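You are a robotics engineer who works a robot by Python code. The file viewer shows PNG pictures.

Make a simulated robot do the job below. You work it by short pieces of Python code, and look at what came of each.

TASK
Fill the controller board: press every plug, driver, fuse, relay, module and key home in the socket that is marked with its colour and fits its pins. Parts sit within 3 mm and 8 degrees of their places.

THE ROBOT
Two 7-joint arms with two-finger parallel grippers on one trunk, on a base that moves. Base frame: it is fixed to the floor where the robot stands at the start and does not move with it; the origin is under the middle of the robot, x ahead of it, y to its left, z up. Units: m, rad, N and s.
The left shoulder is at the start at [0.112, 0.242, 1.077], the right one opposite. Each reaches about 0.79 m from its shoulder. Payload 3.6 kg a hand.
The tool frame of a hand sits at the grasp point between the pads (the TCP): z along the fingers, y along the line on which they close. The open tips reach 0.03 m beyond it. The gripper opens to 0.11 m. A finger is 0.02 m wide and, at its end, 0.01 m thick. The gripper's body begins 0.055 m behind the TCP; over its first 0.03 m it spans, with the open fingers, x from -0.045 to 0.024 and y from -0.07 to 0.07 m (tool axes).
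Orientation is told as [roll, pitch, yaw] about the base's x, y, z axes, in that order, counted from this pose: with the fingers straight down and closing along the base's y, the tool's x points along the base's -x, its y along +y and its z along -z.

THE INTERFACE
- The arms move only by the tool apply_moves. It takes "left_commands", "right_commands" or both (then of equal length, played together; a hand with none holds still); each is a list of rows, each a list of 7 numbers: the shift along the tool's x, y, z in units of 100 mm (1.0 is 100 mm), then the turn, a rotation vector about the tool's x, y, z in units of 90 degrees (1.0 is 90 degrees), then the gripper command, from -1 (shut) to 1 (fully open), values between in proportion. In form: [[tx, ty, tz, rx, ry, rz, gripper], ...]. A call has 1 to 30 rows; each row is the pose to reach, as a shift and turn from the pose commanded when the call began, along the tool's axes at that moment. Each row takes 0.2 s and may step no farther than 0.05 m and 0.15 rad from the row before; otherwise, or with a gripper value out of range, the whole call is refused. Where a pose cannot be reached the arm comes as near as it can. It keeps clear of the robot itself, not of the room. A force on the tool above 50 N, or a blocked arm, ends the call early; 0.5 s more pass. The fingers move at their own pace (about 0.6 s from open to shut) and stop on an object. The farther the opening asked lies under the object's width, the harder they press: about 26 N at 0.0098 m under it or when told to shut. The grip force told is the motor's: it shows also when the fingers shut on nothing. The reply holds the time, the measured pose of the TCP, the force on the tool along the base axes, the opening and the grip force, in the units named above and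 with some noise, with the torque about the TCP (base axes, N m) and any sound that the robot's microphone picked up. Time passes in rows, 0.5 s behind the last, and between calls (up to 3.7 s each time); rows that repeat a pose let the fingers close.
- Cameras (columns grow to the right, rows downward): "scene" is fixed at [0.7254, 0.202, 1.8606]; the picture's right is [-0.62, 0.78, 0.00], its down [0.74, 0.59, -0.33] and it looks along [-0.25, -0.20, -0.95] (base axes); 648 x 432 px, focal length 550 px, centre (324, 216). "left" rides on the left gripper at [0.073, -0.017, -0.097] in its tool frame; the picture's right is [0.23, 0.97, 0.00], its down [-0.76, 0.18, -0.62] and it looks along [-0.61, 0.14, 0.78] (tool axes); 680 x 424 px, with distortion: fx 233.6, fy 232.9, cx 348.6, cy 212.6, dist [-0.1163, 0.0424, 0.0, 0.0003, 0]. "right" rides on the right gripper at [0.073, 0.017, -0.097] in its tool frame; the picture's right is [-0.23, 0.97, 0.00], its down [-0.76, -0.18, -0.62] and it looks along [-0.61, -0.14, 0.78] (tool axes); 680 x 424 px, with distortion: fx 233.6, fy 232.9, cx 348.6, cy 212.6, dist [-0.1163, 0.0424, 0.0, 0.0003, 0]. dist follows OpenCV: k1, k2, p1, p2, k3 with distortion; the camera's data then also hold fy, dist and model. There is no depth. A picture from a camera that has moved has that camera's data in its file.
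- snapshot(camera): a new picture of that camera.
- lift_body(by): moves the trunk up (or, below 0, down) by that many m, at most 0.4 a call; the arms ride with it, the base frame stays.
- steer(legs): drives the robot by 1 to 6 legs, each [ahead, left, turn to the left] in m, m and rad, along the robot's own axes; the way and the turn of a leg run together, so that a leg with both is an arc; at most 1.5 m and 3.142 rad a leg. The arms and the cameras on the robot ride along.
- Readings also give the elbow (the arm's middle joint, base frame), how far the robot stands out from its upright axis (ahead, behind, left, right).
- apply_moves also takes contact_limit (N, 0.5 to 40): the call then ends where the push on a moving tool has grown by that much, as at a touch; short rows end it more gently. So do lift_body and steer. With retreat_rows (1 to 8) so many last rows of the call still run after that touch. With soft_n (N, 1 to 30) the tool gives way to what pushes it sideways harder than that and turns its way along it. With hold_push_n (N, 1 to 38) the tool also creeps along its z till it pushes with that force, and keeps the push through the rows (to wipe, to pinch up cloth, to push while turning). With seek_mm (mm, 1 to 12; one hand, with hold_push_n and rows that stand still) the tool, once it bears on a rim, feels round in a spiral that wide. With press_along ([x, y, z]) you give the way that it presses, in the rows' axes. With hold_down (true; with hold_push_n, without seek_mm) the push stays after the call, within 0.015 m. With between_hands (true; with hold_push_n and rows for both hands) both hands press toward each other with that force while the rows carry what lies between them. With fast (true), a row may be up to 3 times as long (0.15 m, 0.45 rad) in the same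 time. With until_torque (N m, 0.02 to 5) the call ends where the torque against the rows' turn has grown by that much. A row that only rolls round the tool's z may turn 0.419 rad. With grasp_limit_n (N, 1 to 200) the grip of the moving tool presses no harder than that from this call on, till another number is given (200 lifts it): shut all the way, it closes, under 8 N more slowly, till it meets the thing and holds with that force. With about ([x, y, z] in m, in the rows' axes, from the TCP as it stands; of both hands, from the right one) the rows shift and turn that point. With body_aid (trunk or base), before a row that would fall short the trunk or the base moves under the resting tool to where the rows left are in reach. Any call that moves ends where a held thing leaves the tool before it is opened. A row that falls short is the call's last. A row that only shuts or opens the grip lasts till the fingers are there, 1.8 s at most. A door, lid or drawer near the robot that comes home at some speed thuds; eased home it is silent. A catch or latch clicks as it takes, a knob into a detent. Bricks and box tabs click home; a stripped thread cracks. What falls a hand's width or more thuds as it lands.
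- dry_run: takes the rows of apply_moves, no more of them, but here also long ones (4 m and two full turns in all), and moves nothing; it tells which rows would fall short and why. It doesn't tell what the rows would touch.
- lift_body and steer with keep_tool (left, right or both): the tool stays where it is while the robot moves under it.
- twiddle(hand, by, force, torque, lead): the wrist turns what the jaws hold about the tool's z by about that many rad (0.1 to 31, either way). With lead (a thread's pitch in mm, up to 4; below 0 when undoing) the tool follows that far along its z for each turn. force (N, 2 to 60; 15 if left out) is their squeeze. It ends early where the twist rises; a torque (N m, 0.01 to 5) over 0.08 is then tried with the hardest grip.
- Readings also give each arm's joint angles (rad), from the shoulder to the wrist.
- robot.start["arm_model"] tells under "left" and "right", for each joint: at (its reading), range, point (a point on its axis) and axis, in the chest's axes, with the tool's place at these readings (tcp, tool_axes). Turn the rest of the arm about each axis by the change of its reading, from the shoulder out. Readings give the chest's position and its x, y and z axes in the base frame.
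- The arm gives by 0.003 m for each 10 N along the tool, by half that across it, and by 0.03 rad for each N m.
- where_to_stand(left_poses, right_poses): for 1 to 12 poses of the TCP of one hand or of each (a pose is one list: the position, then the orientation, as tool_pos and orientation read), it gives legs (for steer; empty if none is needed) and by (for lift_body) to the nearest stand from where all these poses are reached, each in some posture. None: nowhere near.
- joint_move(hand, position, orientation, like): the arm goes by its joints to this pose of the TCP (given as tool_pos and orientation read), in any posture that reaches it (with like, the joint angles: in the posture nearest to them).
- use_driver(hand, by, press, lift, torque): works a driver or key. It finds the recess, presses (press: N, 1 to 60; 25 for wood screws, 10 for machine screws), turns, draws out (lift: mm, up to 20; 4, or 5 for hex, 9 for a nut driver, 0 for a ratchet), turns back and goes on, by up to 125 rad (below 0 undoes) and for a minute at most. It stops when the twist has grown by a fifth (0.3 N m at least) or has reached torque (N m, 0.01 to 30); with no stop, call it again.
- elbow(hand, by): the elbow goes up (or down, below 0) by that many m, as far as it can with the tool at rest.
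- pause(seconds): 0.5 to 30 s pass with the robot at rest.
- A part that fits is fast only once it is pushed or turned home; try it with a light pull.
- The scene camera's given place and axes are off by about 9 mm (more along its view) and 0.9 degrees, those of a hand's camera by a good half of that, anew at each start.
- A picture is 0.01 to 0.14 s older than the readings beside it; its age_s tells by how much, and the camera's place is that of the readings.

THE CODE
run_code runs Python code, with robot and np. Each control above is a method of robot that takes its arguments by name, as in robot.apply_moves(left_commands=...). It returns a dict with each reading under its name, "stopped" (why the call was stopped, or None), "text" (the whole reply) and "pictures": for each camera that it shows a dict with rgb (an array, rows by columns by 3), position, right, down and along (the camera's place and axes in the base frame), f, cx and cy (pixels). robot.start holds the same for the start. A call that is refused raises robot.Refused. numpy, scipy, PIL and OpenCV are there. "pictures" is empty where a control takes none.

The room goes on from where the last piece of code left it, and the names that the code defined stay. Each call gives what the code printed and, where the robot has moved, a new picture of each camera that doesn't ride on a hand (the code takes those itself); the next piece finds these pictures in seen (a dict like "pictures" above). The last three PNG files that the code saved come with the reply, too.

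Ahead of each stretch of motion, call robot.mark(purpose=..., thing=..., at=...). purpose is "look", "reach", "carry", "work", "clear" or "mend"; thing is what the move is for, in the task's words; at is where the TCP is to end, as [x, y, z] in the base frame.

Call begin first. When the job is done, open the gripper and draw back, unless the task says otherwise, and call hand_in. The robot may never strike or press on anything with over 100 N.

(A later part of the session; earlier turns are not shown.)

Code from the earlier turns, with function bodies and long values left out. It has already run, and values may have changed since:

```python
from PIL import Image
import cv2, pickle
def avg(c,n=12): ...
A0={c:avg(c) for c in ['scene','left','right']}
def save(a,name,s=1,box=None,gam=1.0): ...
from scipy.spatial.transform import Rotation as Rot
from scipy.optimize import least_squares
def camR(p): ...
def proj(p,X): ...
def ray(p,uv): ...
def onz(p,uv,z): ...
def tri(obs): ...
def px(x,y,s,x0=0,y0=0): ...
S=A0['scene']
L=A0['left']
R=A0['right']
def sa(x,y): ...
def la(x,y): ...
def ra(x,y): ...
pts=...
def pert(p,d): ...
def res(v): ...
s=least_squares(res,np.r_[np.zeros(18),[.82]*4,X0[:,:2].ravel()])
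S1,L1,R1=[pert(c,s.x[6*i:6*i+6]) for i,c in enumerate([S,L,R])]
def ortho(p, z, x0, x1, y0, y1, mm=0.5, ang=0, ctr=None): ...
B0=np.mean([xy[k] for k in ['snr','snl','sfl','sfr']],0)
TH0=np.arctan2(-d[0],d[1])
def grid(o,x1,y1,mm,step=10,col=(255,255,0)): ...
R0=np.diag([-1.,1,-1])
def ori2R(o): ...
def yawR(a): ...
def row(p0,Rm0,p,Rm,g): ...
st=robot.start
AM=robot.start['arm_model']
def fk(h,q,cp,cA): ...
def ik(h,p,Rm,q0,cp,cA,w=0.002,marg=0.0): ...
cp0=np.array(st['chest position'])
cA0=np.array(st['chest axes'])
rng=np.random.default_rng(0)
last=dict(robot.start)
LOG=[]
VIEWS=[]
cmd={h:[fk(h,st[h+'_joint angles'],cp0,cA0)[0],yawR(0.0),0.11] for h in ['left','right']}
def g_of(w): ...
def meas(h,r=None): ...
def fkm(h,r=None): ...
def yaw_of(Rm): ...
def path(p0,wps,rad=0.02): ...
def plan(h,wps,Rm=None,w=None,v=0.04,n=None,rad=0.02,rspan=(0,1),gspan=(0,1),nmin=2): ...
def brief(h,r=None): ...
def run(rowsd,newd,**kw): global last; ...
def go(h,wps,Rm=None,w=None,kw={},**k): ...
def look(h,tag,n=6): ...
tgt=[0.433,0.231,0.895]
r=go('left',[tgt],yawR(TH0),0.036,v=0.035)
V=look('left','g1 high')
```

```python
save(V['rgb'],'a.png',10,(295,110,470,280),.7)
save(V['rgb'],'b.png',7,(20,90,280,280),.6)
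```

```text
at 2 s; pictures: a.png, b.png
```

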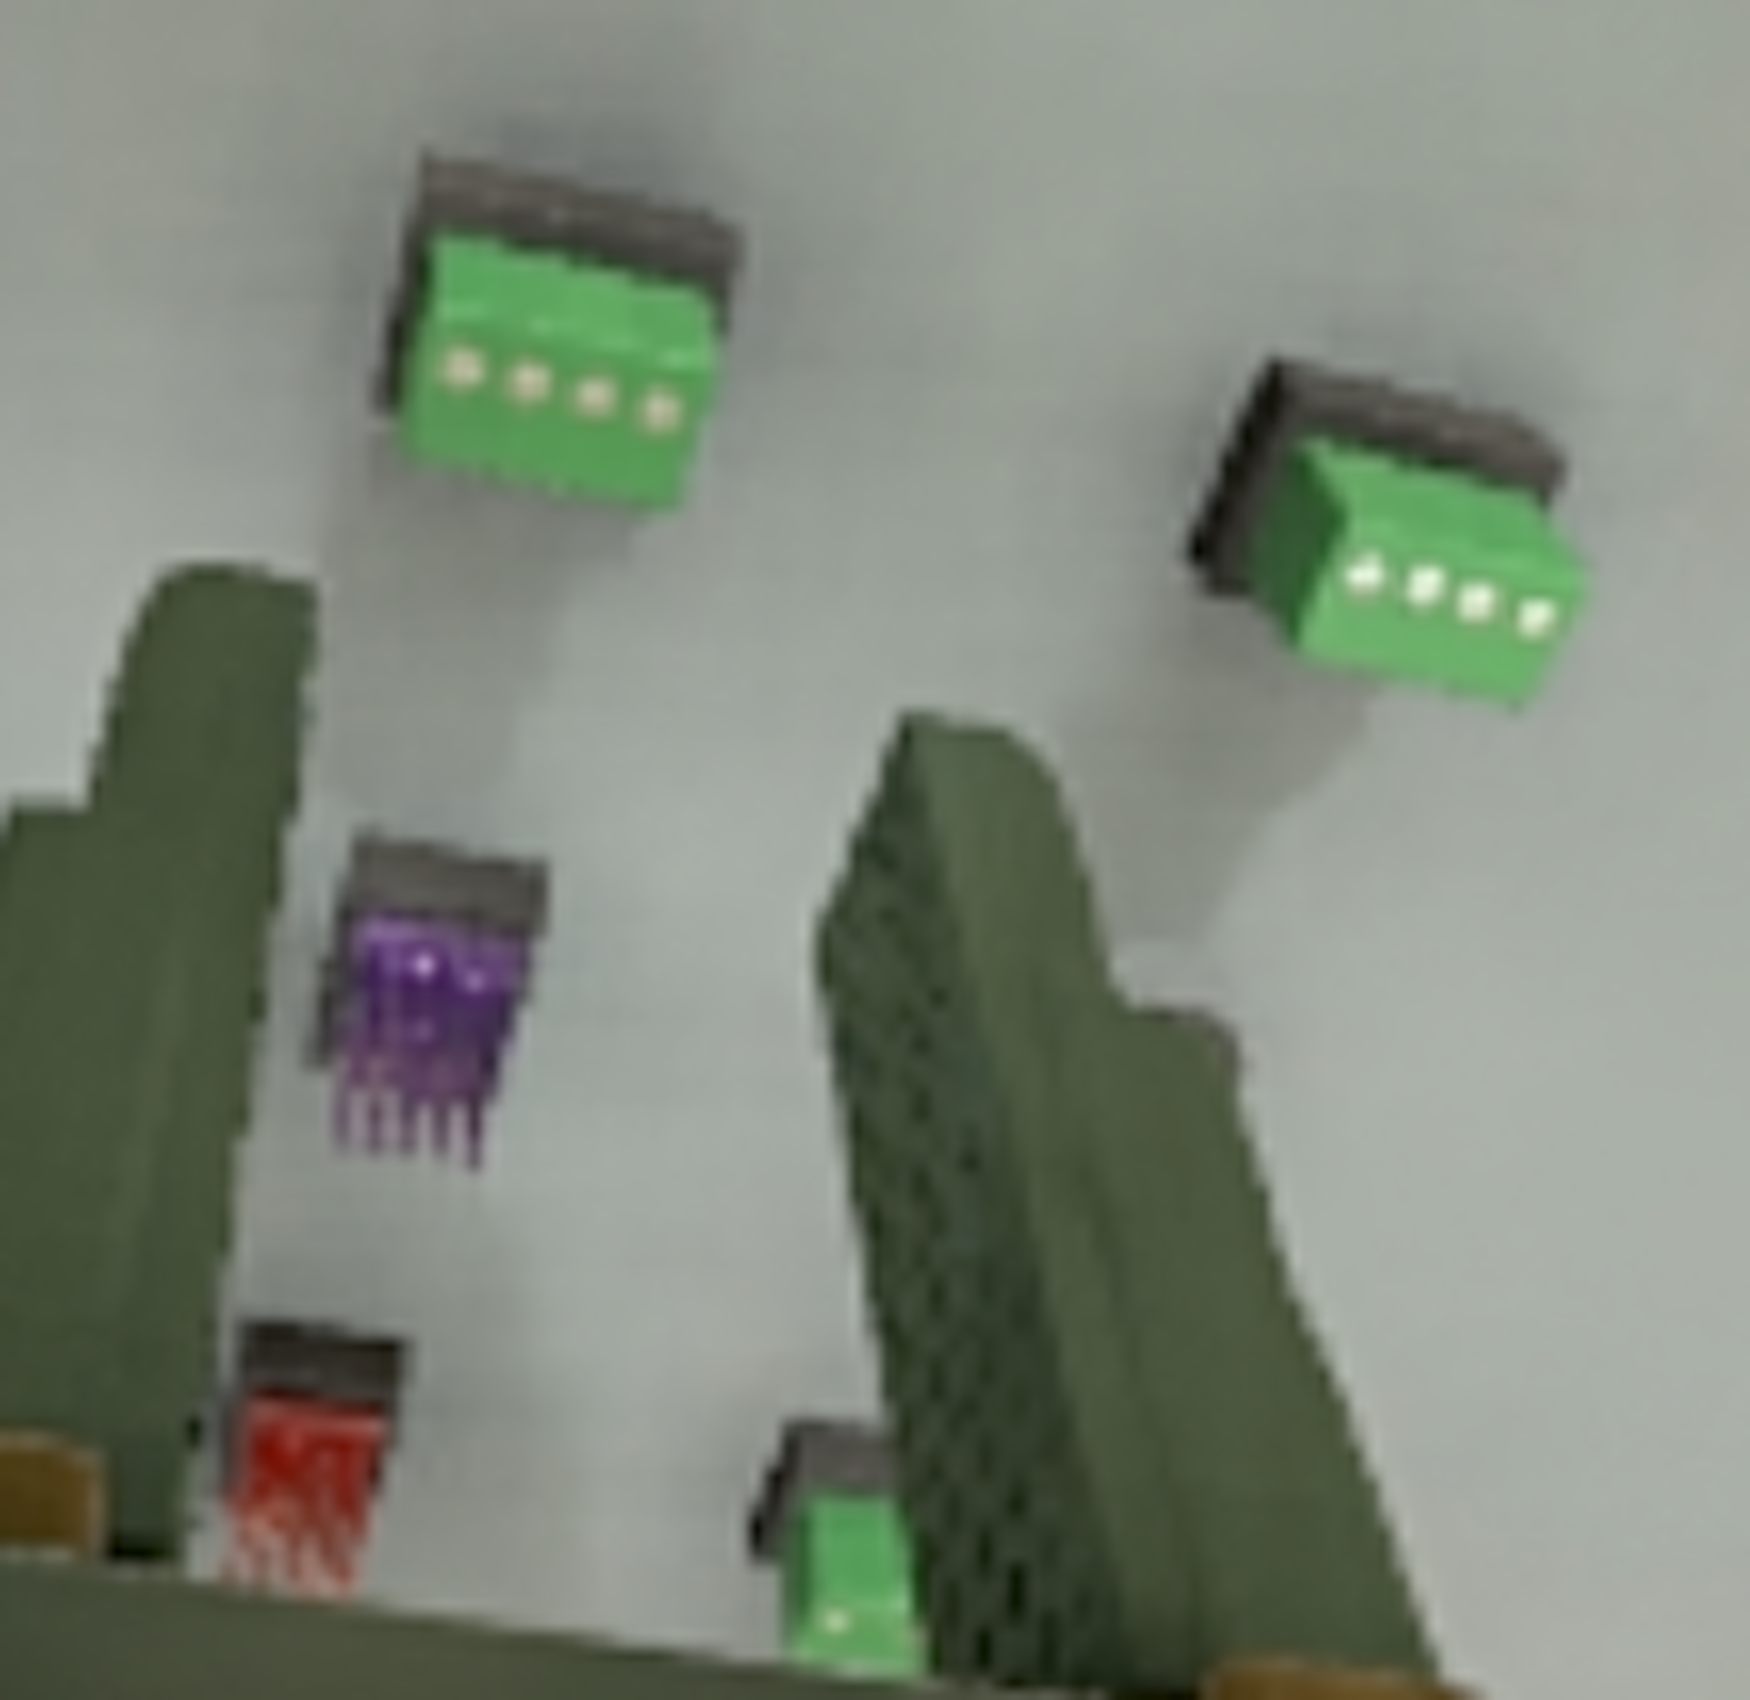

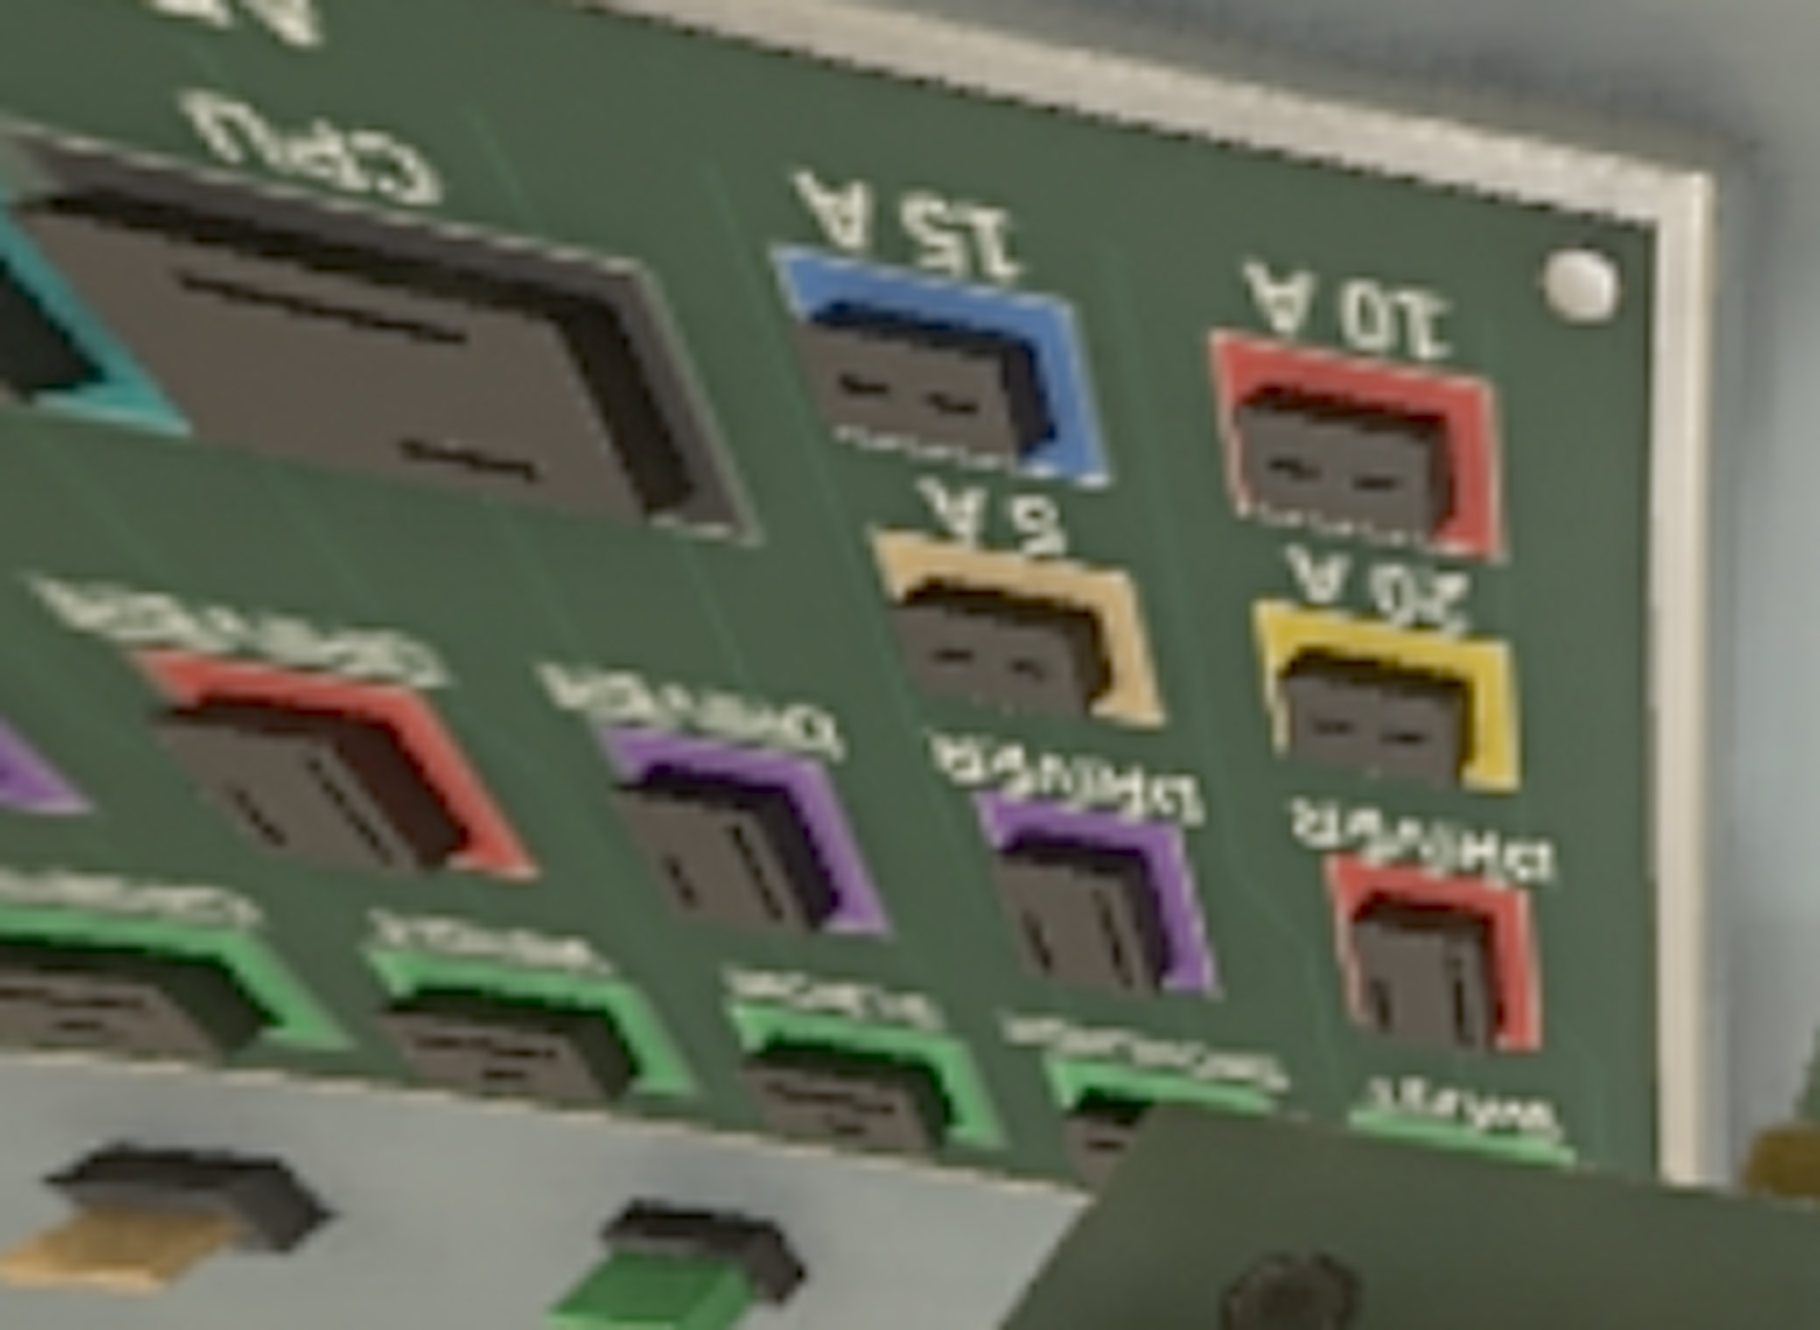

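```python
o=ortho(S1,0.789,-.13,.34,-.37,.37,0.4,TH0,B0); save(grid(o,.34,.37,.4,20),'a.png',gam=.8)
V1=pert(V,s.x[6:12])
o=ortho(V1,0.804,-.11,.11,-.02,.26,0.16,TH0,B0); save(grid(o,.11,.26,.16,10),'b.png',gam=.7)
```

```text
at 2 s; pictures: a.png, b.png
```

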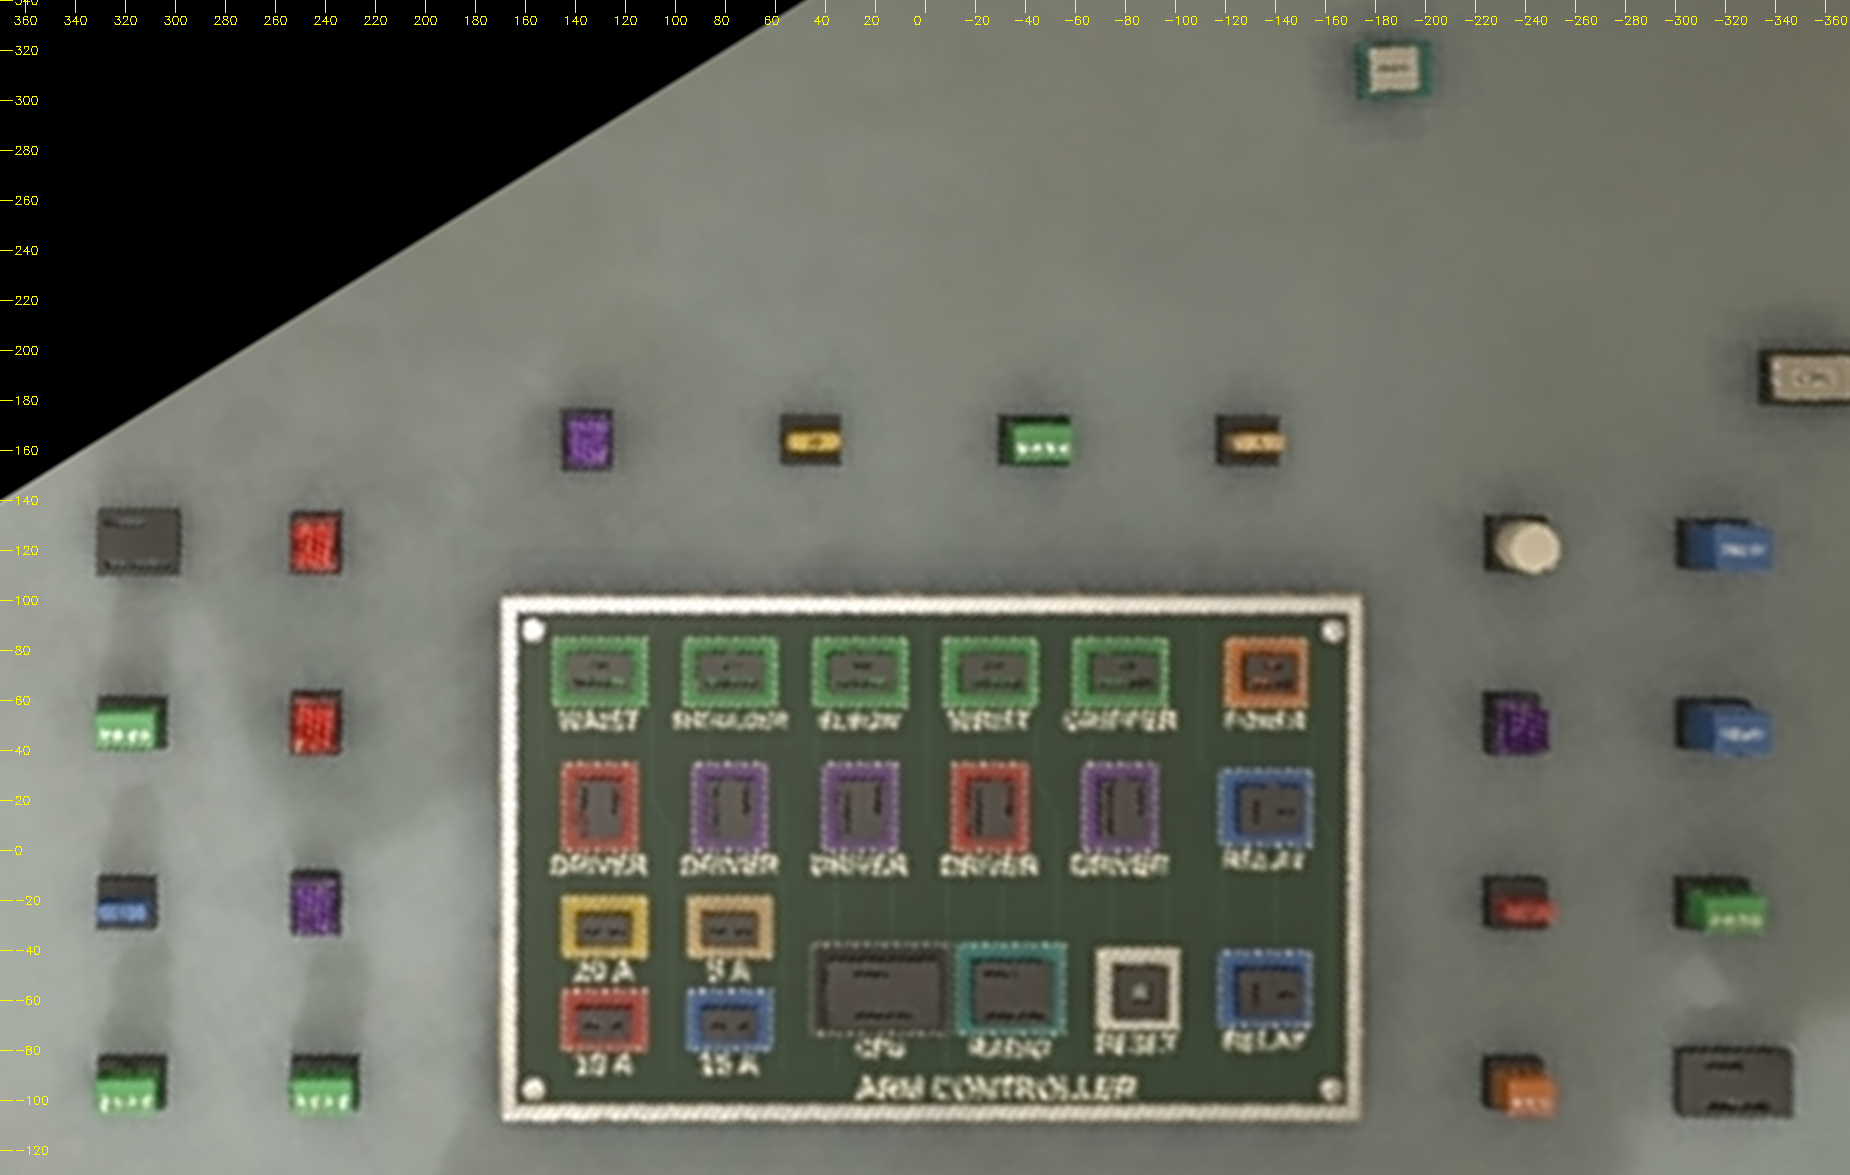

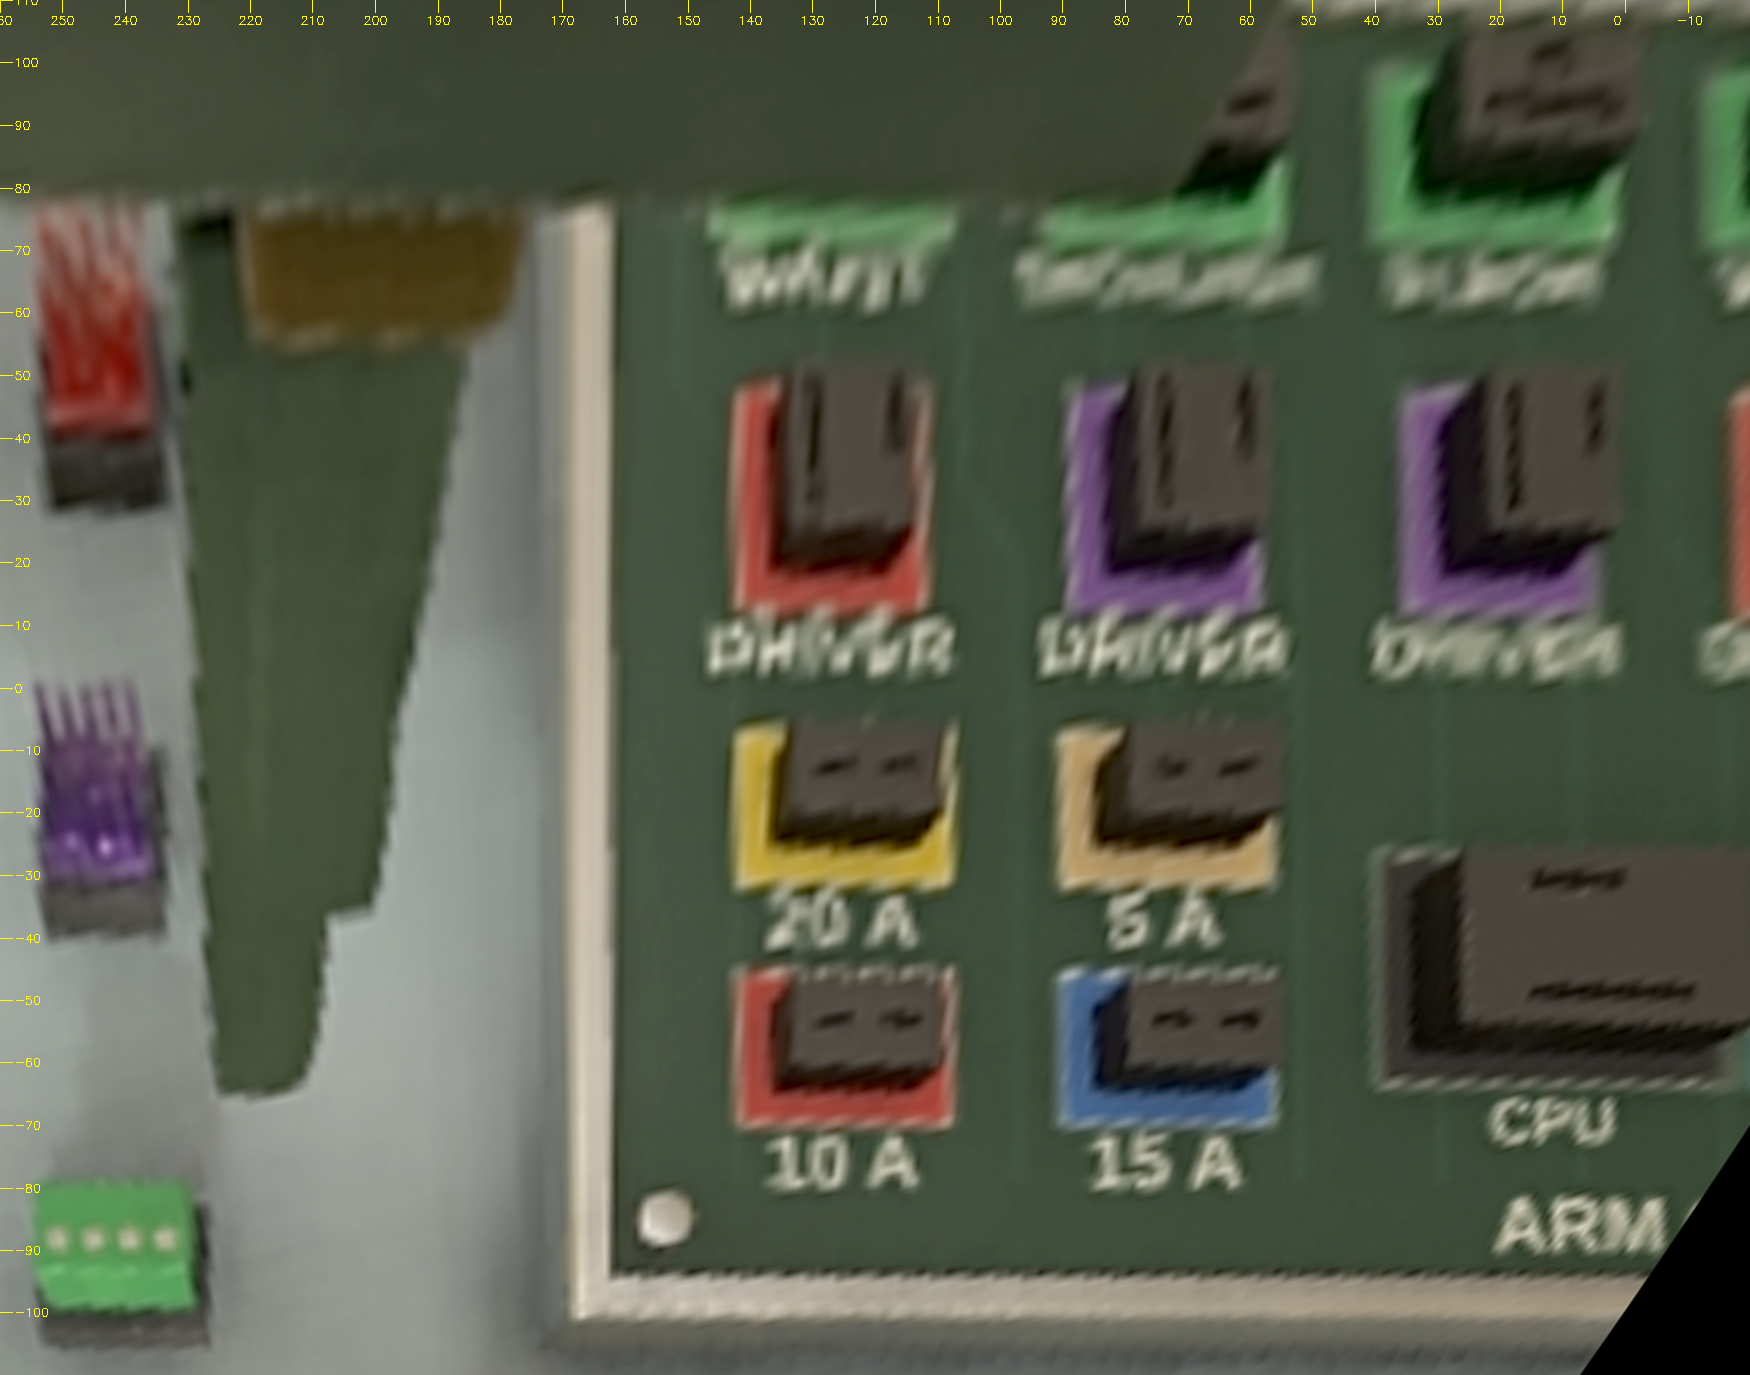

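```python
src=r'''
RW=Rot.from_euler('z',TH0).as_matrix(); OW=np.r_[B0,0.]
def toW(p): return (np.asarray(p)-OW)@RW*1000
def toB(P): return np.asarray(P)/1000@RW.T+OW
def camW(p):
    q={k:p[k] for k in ('f','fy','cx','cy','dist') if k in p}
    q['position']=toW(p['position']); q['R']=RW.T@(p['R'] if 'R' in p else camR(p)); return q
def pertW(c,d):
    q=dict(c); q['R']=c['R']@Rot.from_rotvec(np.asarray(d[3:])/1000).as_matrix(); q['position']=c['position']+d[:3]; return q
# box: (cx,cy,yaw,hx,hy,z0,z1)
SG=np.array([[-1,-1],[1,-1],[1,1],[-1,1]],float)
def corners(b):
    c,s=np.cos(b[2]),np.sin(b[2]); l=SG*[b[3],b[4]]; xy=l@np.array([[c,s],[-s,c]])+b[:2]
    return np.r_[np.c_[xy,[b[5]]*4],np.c_[xy,[b[6]]*4]]
def corners_all(Bx):
    c,s=np.cos(Bx[:,2])[:,None],np.sin(Bx[:,2])[:,None]; lx=SG[None,:,0]*Bx[:,3:4]; ly=SG[None,:,1]*Bx[:,4:5]
    x=c*lx-s*ly+Bx[:,0:1]; y=s*lx+c*ly+Bx[:,1:2]
    return np.stack([np.c_[x,x],np.c_[y,y],np.c_[np.repeat(Bx[:,5:6],4,1),np.repeat(Bx[:,6:7],4,1)]],-1)
ETOP=[(4,5),(5,6),(6,7),(7,4)]; EBOT=[(0,1),(1,2),(2,3),(3,0)]; EVER=[(0,4),(1,5),(2,6),(3,7)]; EALL=ETOP+EBOT+EVER
def occluded(C,X,Bx,eps=0.12):
    occ=np.zeros(len(X),bool)
    for b in Bx:
        if b[6]-b[5]<2.5*eps: continue
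        c,s=np.cos(b[2]),np.sin(b[2]); M=np.array([[c,-s,0],[s,c,0],[0,0,1]]); ctr=np.array([b[0],b[1],(b[5]+b[6])/2]); hf=np.array([b[3],b[4],(b[6]-b[5])/2])-eps
        o=(C-ctr)@M; d=(X-C)@M; d[np.abs(d)<1e-9]=1e-9
        t1=(-hf-o)/d; t2=(hf-o)/d; tn=np.minimum(t1,t2).max(1); tf=np.maximum(t1,t2).min(1)
        occ|=(tn<tf)&(tn<1)&(tf>0)
    return occ
def prep(p):
    if 'im' not in p: p['im']=(255*(np.clip(p['rgb'],0,255)/255)**0.8).astype(np.float32)
    return p['im']
def samples(cam,Bx,edges,mask=None,step=1.5,endpx=1.5,shape=(424,680),occB=None):
    Cn=corners_all(Bx); I=[];
    for bi,(a,b) in edges:
        A_,B_=Cn[bi,a],Cn[bi,b]
        ca=(np.array([A_,B_])-cam['position'])@cam['R']
        if (ca[:,2]<15).all(): continue
        l3=np.linalg.norm(A_-B_)
        if l3<1e-6: continue
        if (ca[:,2]<15).any() or l3>100: n=int(l3/2.0); ts=(np.arange(n)+.5)/n
        else:
            uv=proj(cam,[A_,B_]); l=np.linalg.norm(uv[0]-uv[1])
            if l<2*endpx+.5 or l>400: continue
            n=int((l-2*endpx)/step)+1; ts=(endpx+(l-2*endpx)*(np.arange(n)+.5)/n)/l
        I+=[(bi,a,b,t) for t in ts]
    if not I: return None
    I=np.array(I); bi,a,b=I[:,:3].T.astype(int); t=I[:,3:4]
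    X=Cn[bi,a]*(1-t)+Cn[bi,b]*t; c=(X-cam['position'])@cam['R']; uv=proj(cam,X)
    ok=(c[:,2]>15)&(np.hypot(c[:,0],c[:,1])<1.9*c[:,2])&(uv[:,0]>5)&(uv[:,0]<shape[1]-6)&(uv[:,1]>5)&(uv[:,1]<shape[0]-6)
    if mask is not None:
        ui=np.clip(uv.round().astype(int),0,[shape[1]-1,shape[0]-1]); ok&=~mask[ui[:,1],ui[:,0]]
    idx=np.where(ok)[0]; idx=idx[~occluded(cam['position'],X[idx],Bx if occB is None else occB)]
    d=Cn[bi,b]-Cn[bi,a]; d/=np.linalg.norm(d,axis=1,keepdims=True)
    tg=proj(cam,X[idx]+0.05*d[idx])-uv[idx]; tg/=np.linalg.norm(tg,axis=1,keepdims=True)
    return dict(bi=bi[idx],a=a[idx],b=b[idx],t=t[idx],uv=uv[idx],tg=tg,n=np.c_[-tg[:,1],tg[:,0]])
def search(im,sm,win=2.0,thr=7):
    ds=np.arange(-win-.5,win+.51,.125); acc=0
    for o,w in ((-.8,.3),(0,.4),(.8,.3)):
        Pp=(sm['uv']+o*sm['tg'])[:,None,:]+ds[None,:,None]*sm['n'][:,None,:]
        acc=acc+w*ndi.map_coordinates(im[...,0],[Pp[...,1],Pp[...,0]],order=3,prefilter=False)[...,None]*[1,0,0] if False else acc+w*np.stack([ndi.map_coordinates(im[...,k],[Pp[...,1],Pp[...,0]],order=1) for k in range(3)],-1)
    g=np.linalg.norm(acc[:,8:]-acc[:,:-8],axis=2); dd=ds[4:-4]
    g=ndi.gaussian_filter1d(g,2.0,axis=1,mode='nearest')
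    pk=np.zeros_like(g,bool); pk[:,1:-1]=(g[:,1:-1]>=g[:,:-2])&(g[:,1:-1]>g[:,2:])
    sc=np.where(pk,np.sqrt(g)*np.exp(-.5*(dd/(0.6*win))**2),0); k=np.clip(sc.argmax(1),1,len(dd)-2); r=np.arange(len(k))
    g0,g1,g2=g[r,k-1],g[r,k],g[r,k+1]; off=dd[k]+.125*np.clip(.5*(g0-g2)/np.minimum(g0-2*g1+g2,-1e-6),-1,1)
    ok=(sc.max(1)>0)&(g1>thr)
    out={kk:v[ok] for kk,v in sm.items()}; out['m']=(sm['uv']+off[:,None]*sm['n'])[ok]; out['w']=np.clip(g1[ok]/25,.3,1); return out
def eres(cam,Cn,ms):
    X=Cn[ms['bi'],ms['a']]*(1-ms['t'])+Cn[ms['bi'],ms['b']]*ms['t']
    return ((proj(cam,X)-ms['m'])*ms['n']).sum(1)*ms['w']
def overlay(p,sms,box,s,name=None,gam=.7,cols=((255,0,255),(0,255,255),(255,255,0))):
    a=p['rgb'][box[1]:box[3],box[0]:box[2]]; a=cv2.resize(np.asarray(a,np.float32),None,fx=s,fy=s,interpolation=cv2.INTER_CUBIC)
    a=np.ascontiguousarray((255*(np.clip(a,0,255)/255)**gam).astype(np.uint8))
    for sm,col in zip(sms,cols):
        if sm is None: continue
        uv=sm['uv'] if isinstance(sm,dict) else sm
        for q in ((uv-box[:2]+.5)*s-.5): cv2.circle(a,(int(round(q[0]*16)),int(round(q[1]*16))),int(16*max(1,s/9)),col,-1,cv2.LINE_AA,4)
    if name: Image.fromarray(a).save(name)
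    return a
'''
import scipy.ndimage as ndi
exec(src)
SOCK={'waist':('plug',73.5,130.5),'shoulder':('plug',73.5,79.5),'elbow':('plug',73.5,28.5),'wrist':('plug',73.5,-22.8),'gripper':('plug',73.5,-74),'power':('pow',73.5,-131.3),
'd1':('drv',20.3,130.7),'d2':('drv',20.3,79.5),'d3':('drv',20.3,28.3),'d4':('drv',20.3,-22.7),'d5':('drv',20.3,-73.7),'rel1':('rel',20,-131),'rel2':('rel',-51.2,-131),
'f20':('fuse',-26.7,128.8),'f5':('fuse',-26.7,79.5),'f10':('fuse',-63.3,128.8),'f15':('fuse',-63.3,79.5),'cpu':('cpu',-51.2,20.5),'radio':('radio',-51.2,-31),'reset':('key',-51.2,-81)}
HOLD={'g1':('plug',-92,240),'g2':('plug',-92,317),'g3':('plug',52,317),'g4':('plug',164,-43),'g5':('plug',-20,-313),'or':('pow',-92,-234),
'p1':('drv',-20.5,244),'r1':('drv',51.5,244),'r2':('drv',123.5,244),'p2':('drv',164,135),'p3':('drv',51.5,-233),'b1':('rel',51.5,-314),'b2':('rel',123,-314),
'fb':('fuse',-20.5,319),'fy':('fuse',164,46),'ft':('fuse',164,-128),'fr':('fuse',-20.5,-235),'key':('key',123,-234),'hcpu':('cpu',-92,-323),'hradio':('radio',123.5,314.5)}
G=dict(bx=0,by=0,bth=0,zb=809.,zp=806.,zt=785.,hs=7.5,hh=7.5,pla=102.5,plb=169,pca=96.5,pcb=163,m=5.5)
for k,(a,b) in dict(plug=(8,13),pow=(8,10.5),drv=(12,9.5),rel=(9.8,13),fuse=(6.6,11.3),cpu=(12.5,21.5),radio=(12.5,16),key=(10.5,10.5)).items():
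    G['sa_'+k]=a;G['sb_'+k]=b;G['ha_'+k]=max(a+.5,9.5);G['hb_'+k]=b+.5
for k,(a,b,h) in dict(plug=(6.5,11.5,18),pow=(6.5,9,18),drv=(10,7.6,18),rel=(8,11,22),fuse=(3,9.5,16),key=(9,9,16)).items():
    G['pa_'+k]=a;G['pb_'+k]=b;G['ph_'+k]=h
for k,(kd,u,v) in SOCK.items(): G['su_'+k]=u;G['sv_'+k]=v
for k,(kd,u,v) in HOLD.items(): G['hu_'+k]=u;G['hv_'+k]=v
# point fit with the new view
ptsV={'snl':px(1580,286,7,20,90),'cnl':px(1712,173,7,20,90),'g1':px(562,389,10,295,110),'g2':px(1450,594,10,295,110)}
fr={'f10nl':(sa(1546,775),la(1334,315),ra(1092,324),px(1495,382,7,20,90)),'f10nr':(sa(1428,704),la(1222,308),ra(1011,346),px(1210,333,7,20,90)),'f15nr':(sa(1252,601),la(1061,295),ra(893,384),px(770,246,7,20,90)),'f5nr':(sa(1174,724),la(1087,407),ra(903,461),px(870,533,7,20,90)),'d4nr':(sa(742,655),la(833,499),ra(702,602),px(128,650,7,20,90))}
allp={k:(list(v[:3])+[ptsV.get(k)],v[3]) for k,v in pts.items()}; allp.update({k:(list(v),'b') for k,v in fr.items()})
nm2=list(allp); cl2=['s','c','g','k','b']
def res2(v):
    cams=[pert(S,v[0:6]),pert(L,v[6:12]),pert(R,v[12:18]),pert(V,v[6:12]+v[18:24])]
    zs=dict(zip(cl2,v[24:29])); xy=v[29:].reshape(-1,2); out=[]
    for j,k in enumerate(nm2):
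        X=np.r_[xy[j],zs[allp[k][1]]]
        for i in range(4):
            if allp[k][0][i] is not None: out+=list((proj(cams[i],X)-allp[k][0][i])/0.4)
    out+=list(v[0:3]/0.007)+list(v[3:6]/0.011)
    for i in (1,2): out+=list(v[6*i:6*i+3]/0.0035)+list(v[6*i+3:6*i+6]/0.007)
    out+=list(v[18:21]/0.001)+list(v[21:24]/0.003)
    return np.array(out)
s2=least_squares(res2,np.r_[s.x[:18],np.zeros(6),[.81]*5,np.array([onz(S1,allp[k][0][0],.81)[:2] for k in nm2]).ravel()])
print(s2.x[:24].reshape(4,6),s2.x[24:29]); print({k:toW(np.r_[q,0])[:2].round(1).tolist() for k,q in zip(nm2,s2.x[29:].reshape(-1,2))}); print(s2.fun.round(1))
```

```text
[[ 0.0035 -0.0085 -0.012  -0.0069 -0.0157  0.0019]
 [-0.0011 -0.0024  0.0011  0.0013  0.0066  0.0001]
 [ 0.0002  0.0045  0.0019 -0.0083 -0.0009  0.0008]
 [-0.0001 -0.0004 -0.0014  0.0018 -0.0013  0.003 ]] [0.8177 0.8122 0.8194 0.817  0.8159]
{'snr': [-91.6, -152.8], 'snl': [-91.6, 155.4], 'sfl': [85.8, 155.8], 'sfr': [85.9, -152.7], 'cnr': [-103.7, -165.1], 'cnl': [-104.3, 167.9], 'cfl': [99.0, 168.3], 'cfr': [98.7, -165.3], 'g1': [-94.8, 237.1], 'g2': [-95.0, 313.4], 'g3': [45.6, 312.6], 'key': [118.3, -229.7], 'f10nl': [-77.1, 144.8], 'f10nr': [-76.9, 112.0], 'f15nr': [-76.9, 63.3], 'f5nr': [-40.9, 63.5], 'd4nr': [-0.3, -34.4]}
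[ 0.1 -1.2  0.4  0.6 -0.5 -0.3  0.4 -0.7  0.3  0.8 -0.1  1.   0.1 -0.6 -0.3 -0.6  1.1  0.6 -0.6 -0.2 -0.1 -0.3 -0.3  0.7  0.4 -0.5 -0.7  1.3 -0.7  0.1  1.2
 -0.9 -1.2  0.6 -1.4 -1.   0.6 -2.4  0.1  1.4 -0.4 -0.   0.4  0.9 -0.4 -1.2  0.2 -0.7  1.7  0.1 -1.8  0.4  2.4 -1.1  0.4  0.1 -0.6  0.6 -0.4  0.3 -0.   1.
  1.1  0.1 -0.8 -0.5 -0.2 -0.4 -0.4 -0.6 -0.9  0.6  1.2  0.2  0.3  0.3 -0.1  0.  -0.4  0.1 -0.4 -0.3 -1.2  0.5  0.4 -1.2  0.3  0.4 -0.8  0.3  0.2 -0.4  0.4
  1.2  0.3 -0.7 -0.2  0.5  0.5 -0.4  0.7  0.4 -0.5 -0.1  0.6  0.6  0.  -0.4 -0.4  1.5  0.1 -0.7  0.4  1.  -1.  -2.   0.9  1.9  0.1 -0.1  0.5 -1.2 -1.7 -0.6
 -1.4  0.2 -0.3 -0.7  0.3  0.2  0.9  0.   0.1  1.3  0.6 -1.2 -0.1  0.1 -0.1 -0.4 -1.4  0.6 -0.4  1. ]
at 2 s; pictures: none, as the robot has not moved
```

```python
S2=pert(S,s2.x[:6])
def remapW(u,v,z_old,z_new):
    uv=proj(S1,toB([u,v,z_old])); return toW(onz(S2,uv,z_new/1000))
for k,(kd,u,v) in SOCK.items(): G['su_'+k],G['sv_'+k]=remapW(u,v,807,816)[:2]-[-2.9,1.4]
for k,(kd,u,v) in HOLD.items(): G['hu_'+k],G['hv_'+k]=remapW(u,v,789,798)[:2]-[-2.9,1.4]
G.update(bx=-2.9,by=1.4,zb=816.,zp=812.2,zt=794.,pla=101.3,plb=166.5,pca=94.5,pcb=160)
for k in list(G):
    if k[:3] in('sa_','sb_','ha_','hb_'): G[k]*=.983
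WHERE={k:('hold',k) for k in HOLD if k[0]!='h'}
def model(G,where):
    c,s_=np.cos(G['bth']/1000),np.sin(G['bth']/1000); th=G['bth']/1000
    def T(u,v): return G['bx']+c*u-s_*v,G['by']+s_*u+c*v
    Bx=[];E=[];N=[]
    def add(n,u,v,a,b,z0,z1,ed):
        E.extend((len(Bx),e) for e in ed); Bx.append((*T(u,v),th,a,b,z0,z1)); N.append(n)
    add('plate',0,0,G['pla'],G['plb'],G['zt'],G['zp'],ETOP); add('pcb',0,0,G['pca'],G['pcb'],G['zp'],G['zb'],[ETOP[1]])
    for k,(kd,_,_) in SOCK.items():
        u,v,a,b=G['su_'+k],G['sv_'+k],G['sa_'+kd],G['sb_'+kd]
        add('F'+k,u,v,a+G['m'],b+G['m'],G['zb'],G['zb'],ETOP); add('S'+k,u,v,a,b,G['zb'],G['zb']+G['hs'],EALL)
    for k,(kd,_,_) in HOLD.items(): add('H'+k,G['hu_'+k],G['hv_'+k],G['ha_'+kd],G['hb_'+kd],G['zt'],G['zt']+G['hh'],EALL)
    for k,(w,n) in where.items():
        if k not in HOLD: continue
        kd=HOLD[k][0]
        if w=='hold': u,v,z=G['hu_'+n],G['hv_'+n],G['zt']+G['hh']
        elif w=='sock': u,v,z=G['su_'+n],G['sv_'+n],G['zb']+G['hs']
        else: continue
        add('P'+k,u,v,G['pa_'+kd],G['pb_'+kd],z,z+G['ph_'+kd],EALL if kd in PEDGE else [])
    return np.array(Bx),E,N
PEDGE=['plug','pow','rel']
NOM={'left':None,'right':None}
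def toolcam(h):  # nominal camera in tool frame (mm)
    sg=1 if h=='left' else -1
    M=np.array([[.2275*sg,.9738,0],[-.7625,.178*sg,-.622],[-.6055,.1415*sg,.7832]]).T; u,_,vt=np.linalg.svd(M)
    c={k:A0[h][k] for k in ('f','fy','cx','cy','dist')}; c['R']=u@vt; c['position']=np.array([73,-17*sg,-97.]); return c
HE={'left':np.zeros(6),'right':np.zeros(6)}
def gmask(h,w,extra=()):
    m=np.zeros((424,680),np.uint8); c=pertW(toolcam(h),HE[h])
    body={'left':[(182,244),(524,291),(562,352),(625,424),(45,424),(130,326),(138,306)],'right':[(178,280),(520,229),(561,290),(560,302),(680,412),(680,424),(88,424),(146,336)]}[h]
    cv2.fillPoly(m,[np.array(body,np.int32)],1)
    for sg in(-1,1):
        for (t,z0,z1,a) in((11,0,31,11),(19,-50,6,11),(24,-60,-38,17)):
            b=np.array([0,sg*(w/2+t/2),0,a,t/2+.5,z0,z1]); cv2.fillConvexPoly(m,cv2.convexHull(proj(c,corners(b)).round().astype(np.int32)),1)
    for b in extra: cv2.fillConvexPoly(m,cv2.convexHull(proj(c,corners(b)).round().astype(np.int32)),1)
    return cv2.dilate(m,np.ones((9,9),np.uint8))>0
for p,h in((L,'left'),(R,'right')): p.update(hand=h,tag='start',cmd=[cp.copy() if hasattr(cp,'copy') else cp for cp in (fk(h,st[h+'_joint angles'],cp0,cA0)[0],yawR(0),.11)],read={k:v for k,v in st.items() if k not in('pictures','arm_model')})
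S.update(hand='scene',tag='start')
VIEWS[:]=[S,L,R,V]
for p,d in zip(VIEWS,[s2.x[:6],s2.x[6:12],s2.x[12:18],s2.x[6:12]+s2.x[18:24]]):
    p['c0']=camW(p); p['c']=camW(pert(p,d)); p['where']=dict(WHERE); p['mask']=None if p is S else gmask(p['hand'],p['read'][p['hand']+'_opening']*1000)
def measure(p,win,G_=None,sel=None):
    Bx,E,N=model(G_ or G,p['where']); 
    if sel: E=[e for e in E if sel(N[e[0]])]
    sm=samples(p['c'],Bx,E,p['mask'],shape=p['rgb'].shape); p['sm']=sm; p['ms']=search(prep(p),sm,win); p['N']=N; return p['ms']
for p in VIEWS: print(len(measure(p,2)['m']))
overlay(V,[V['sm']],(20,90,470,290),4,'a.png'); overlay(S,[S['sm']],(130,130,500,430),5,'b.png');
```

```text
3053
1938
2352
2643
at 2 s; pictures: a.png, b.png
```

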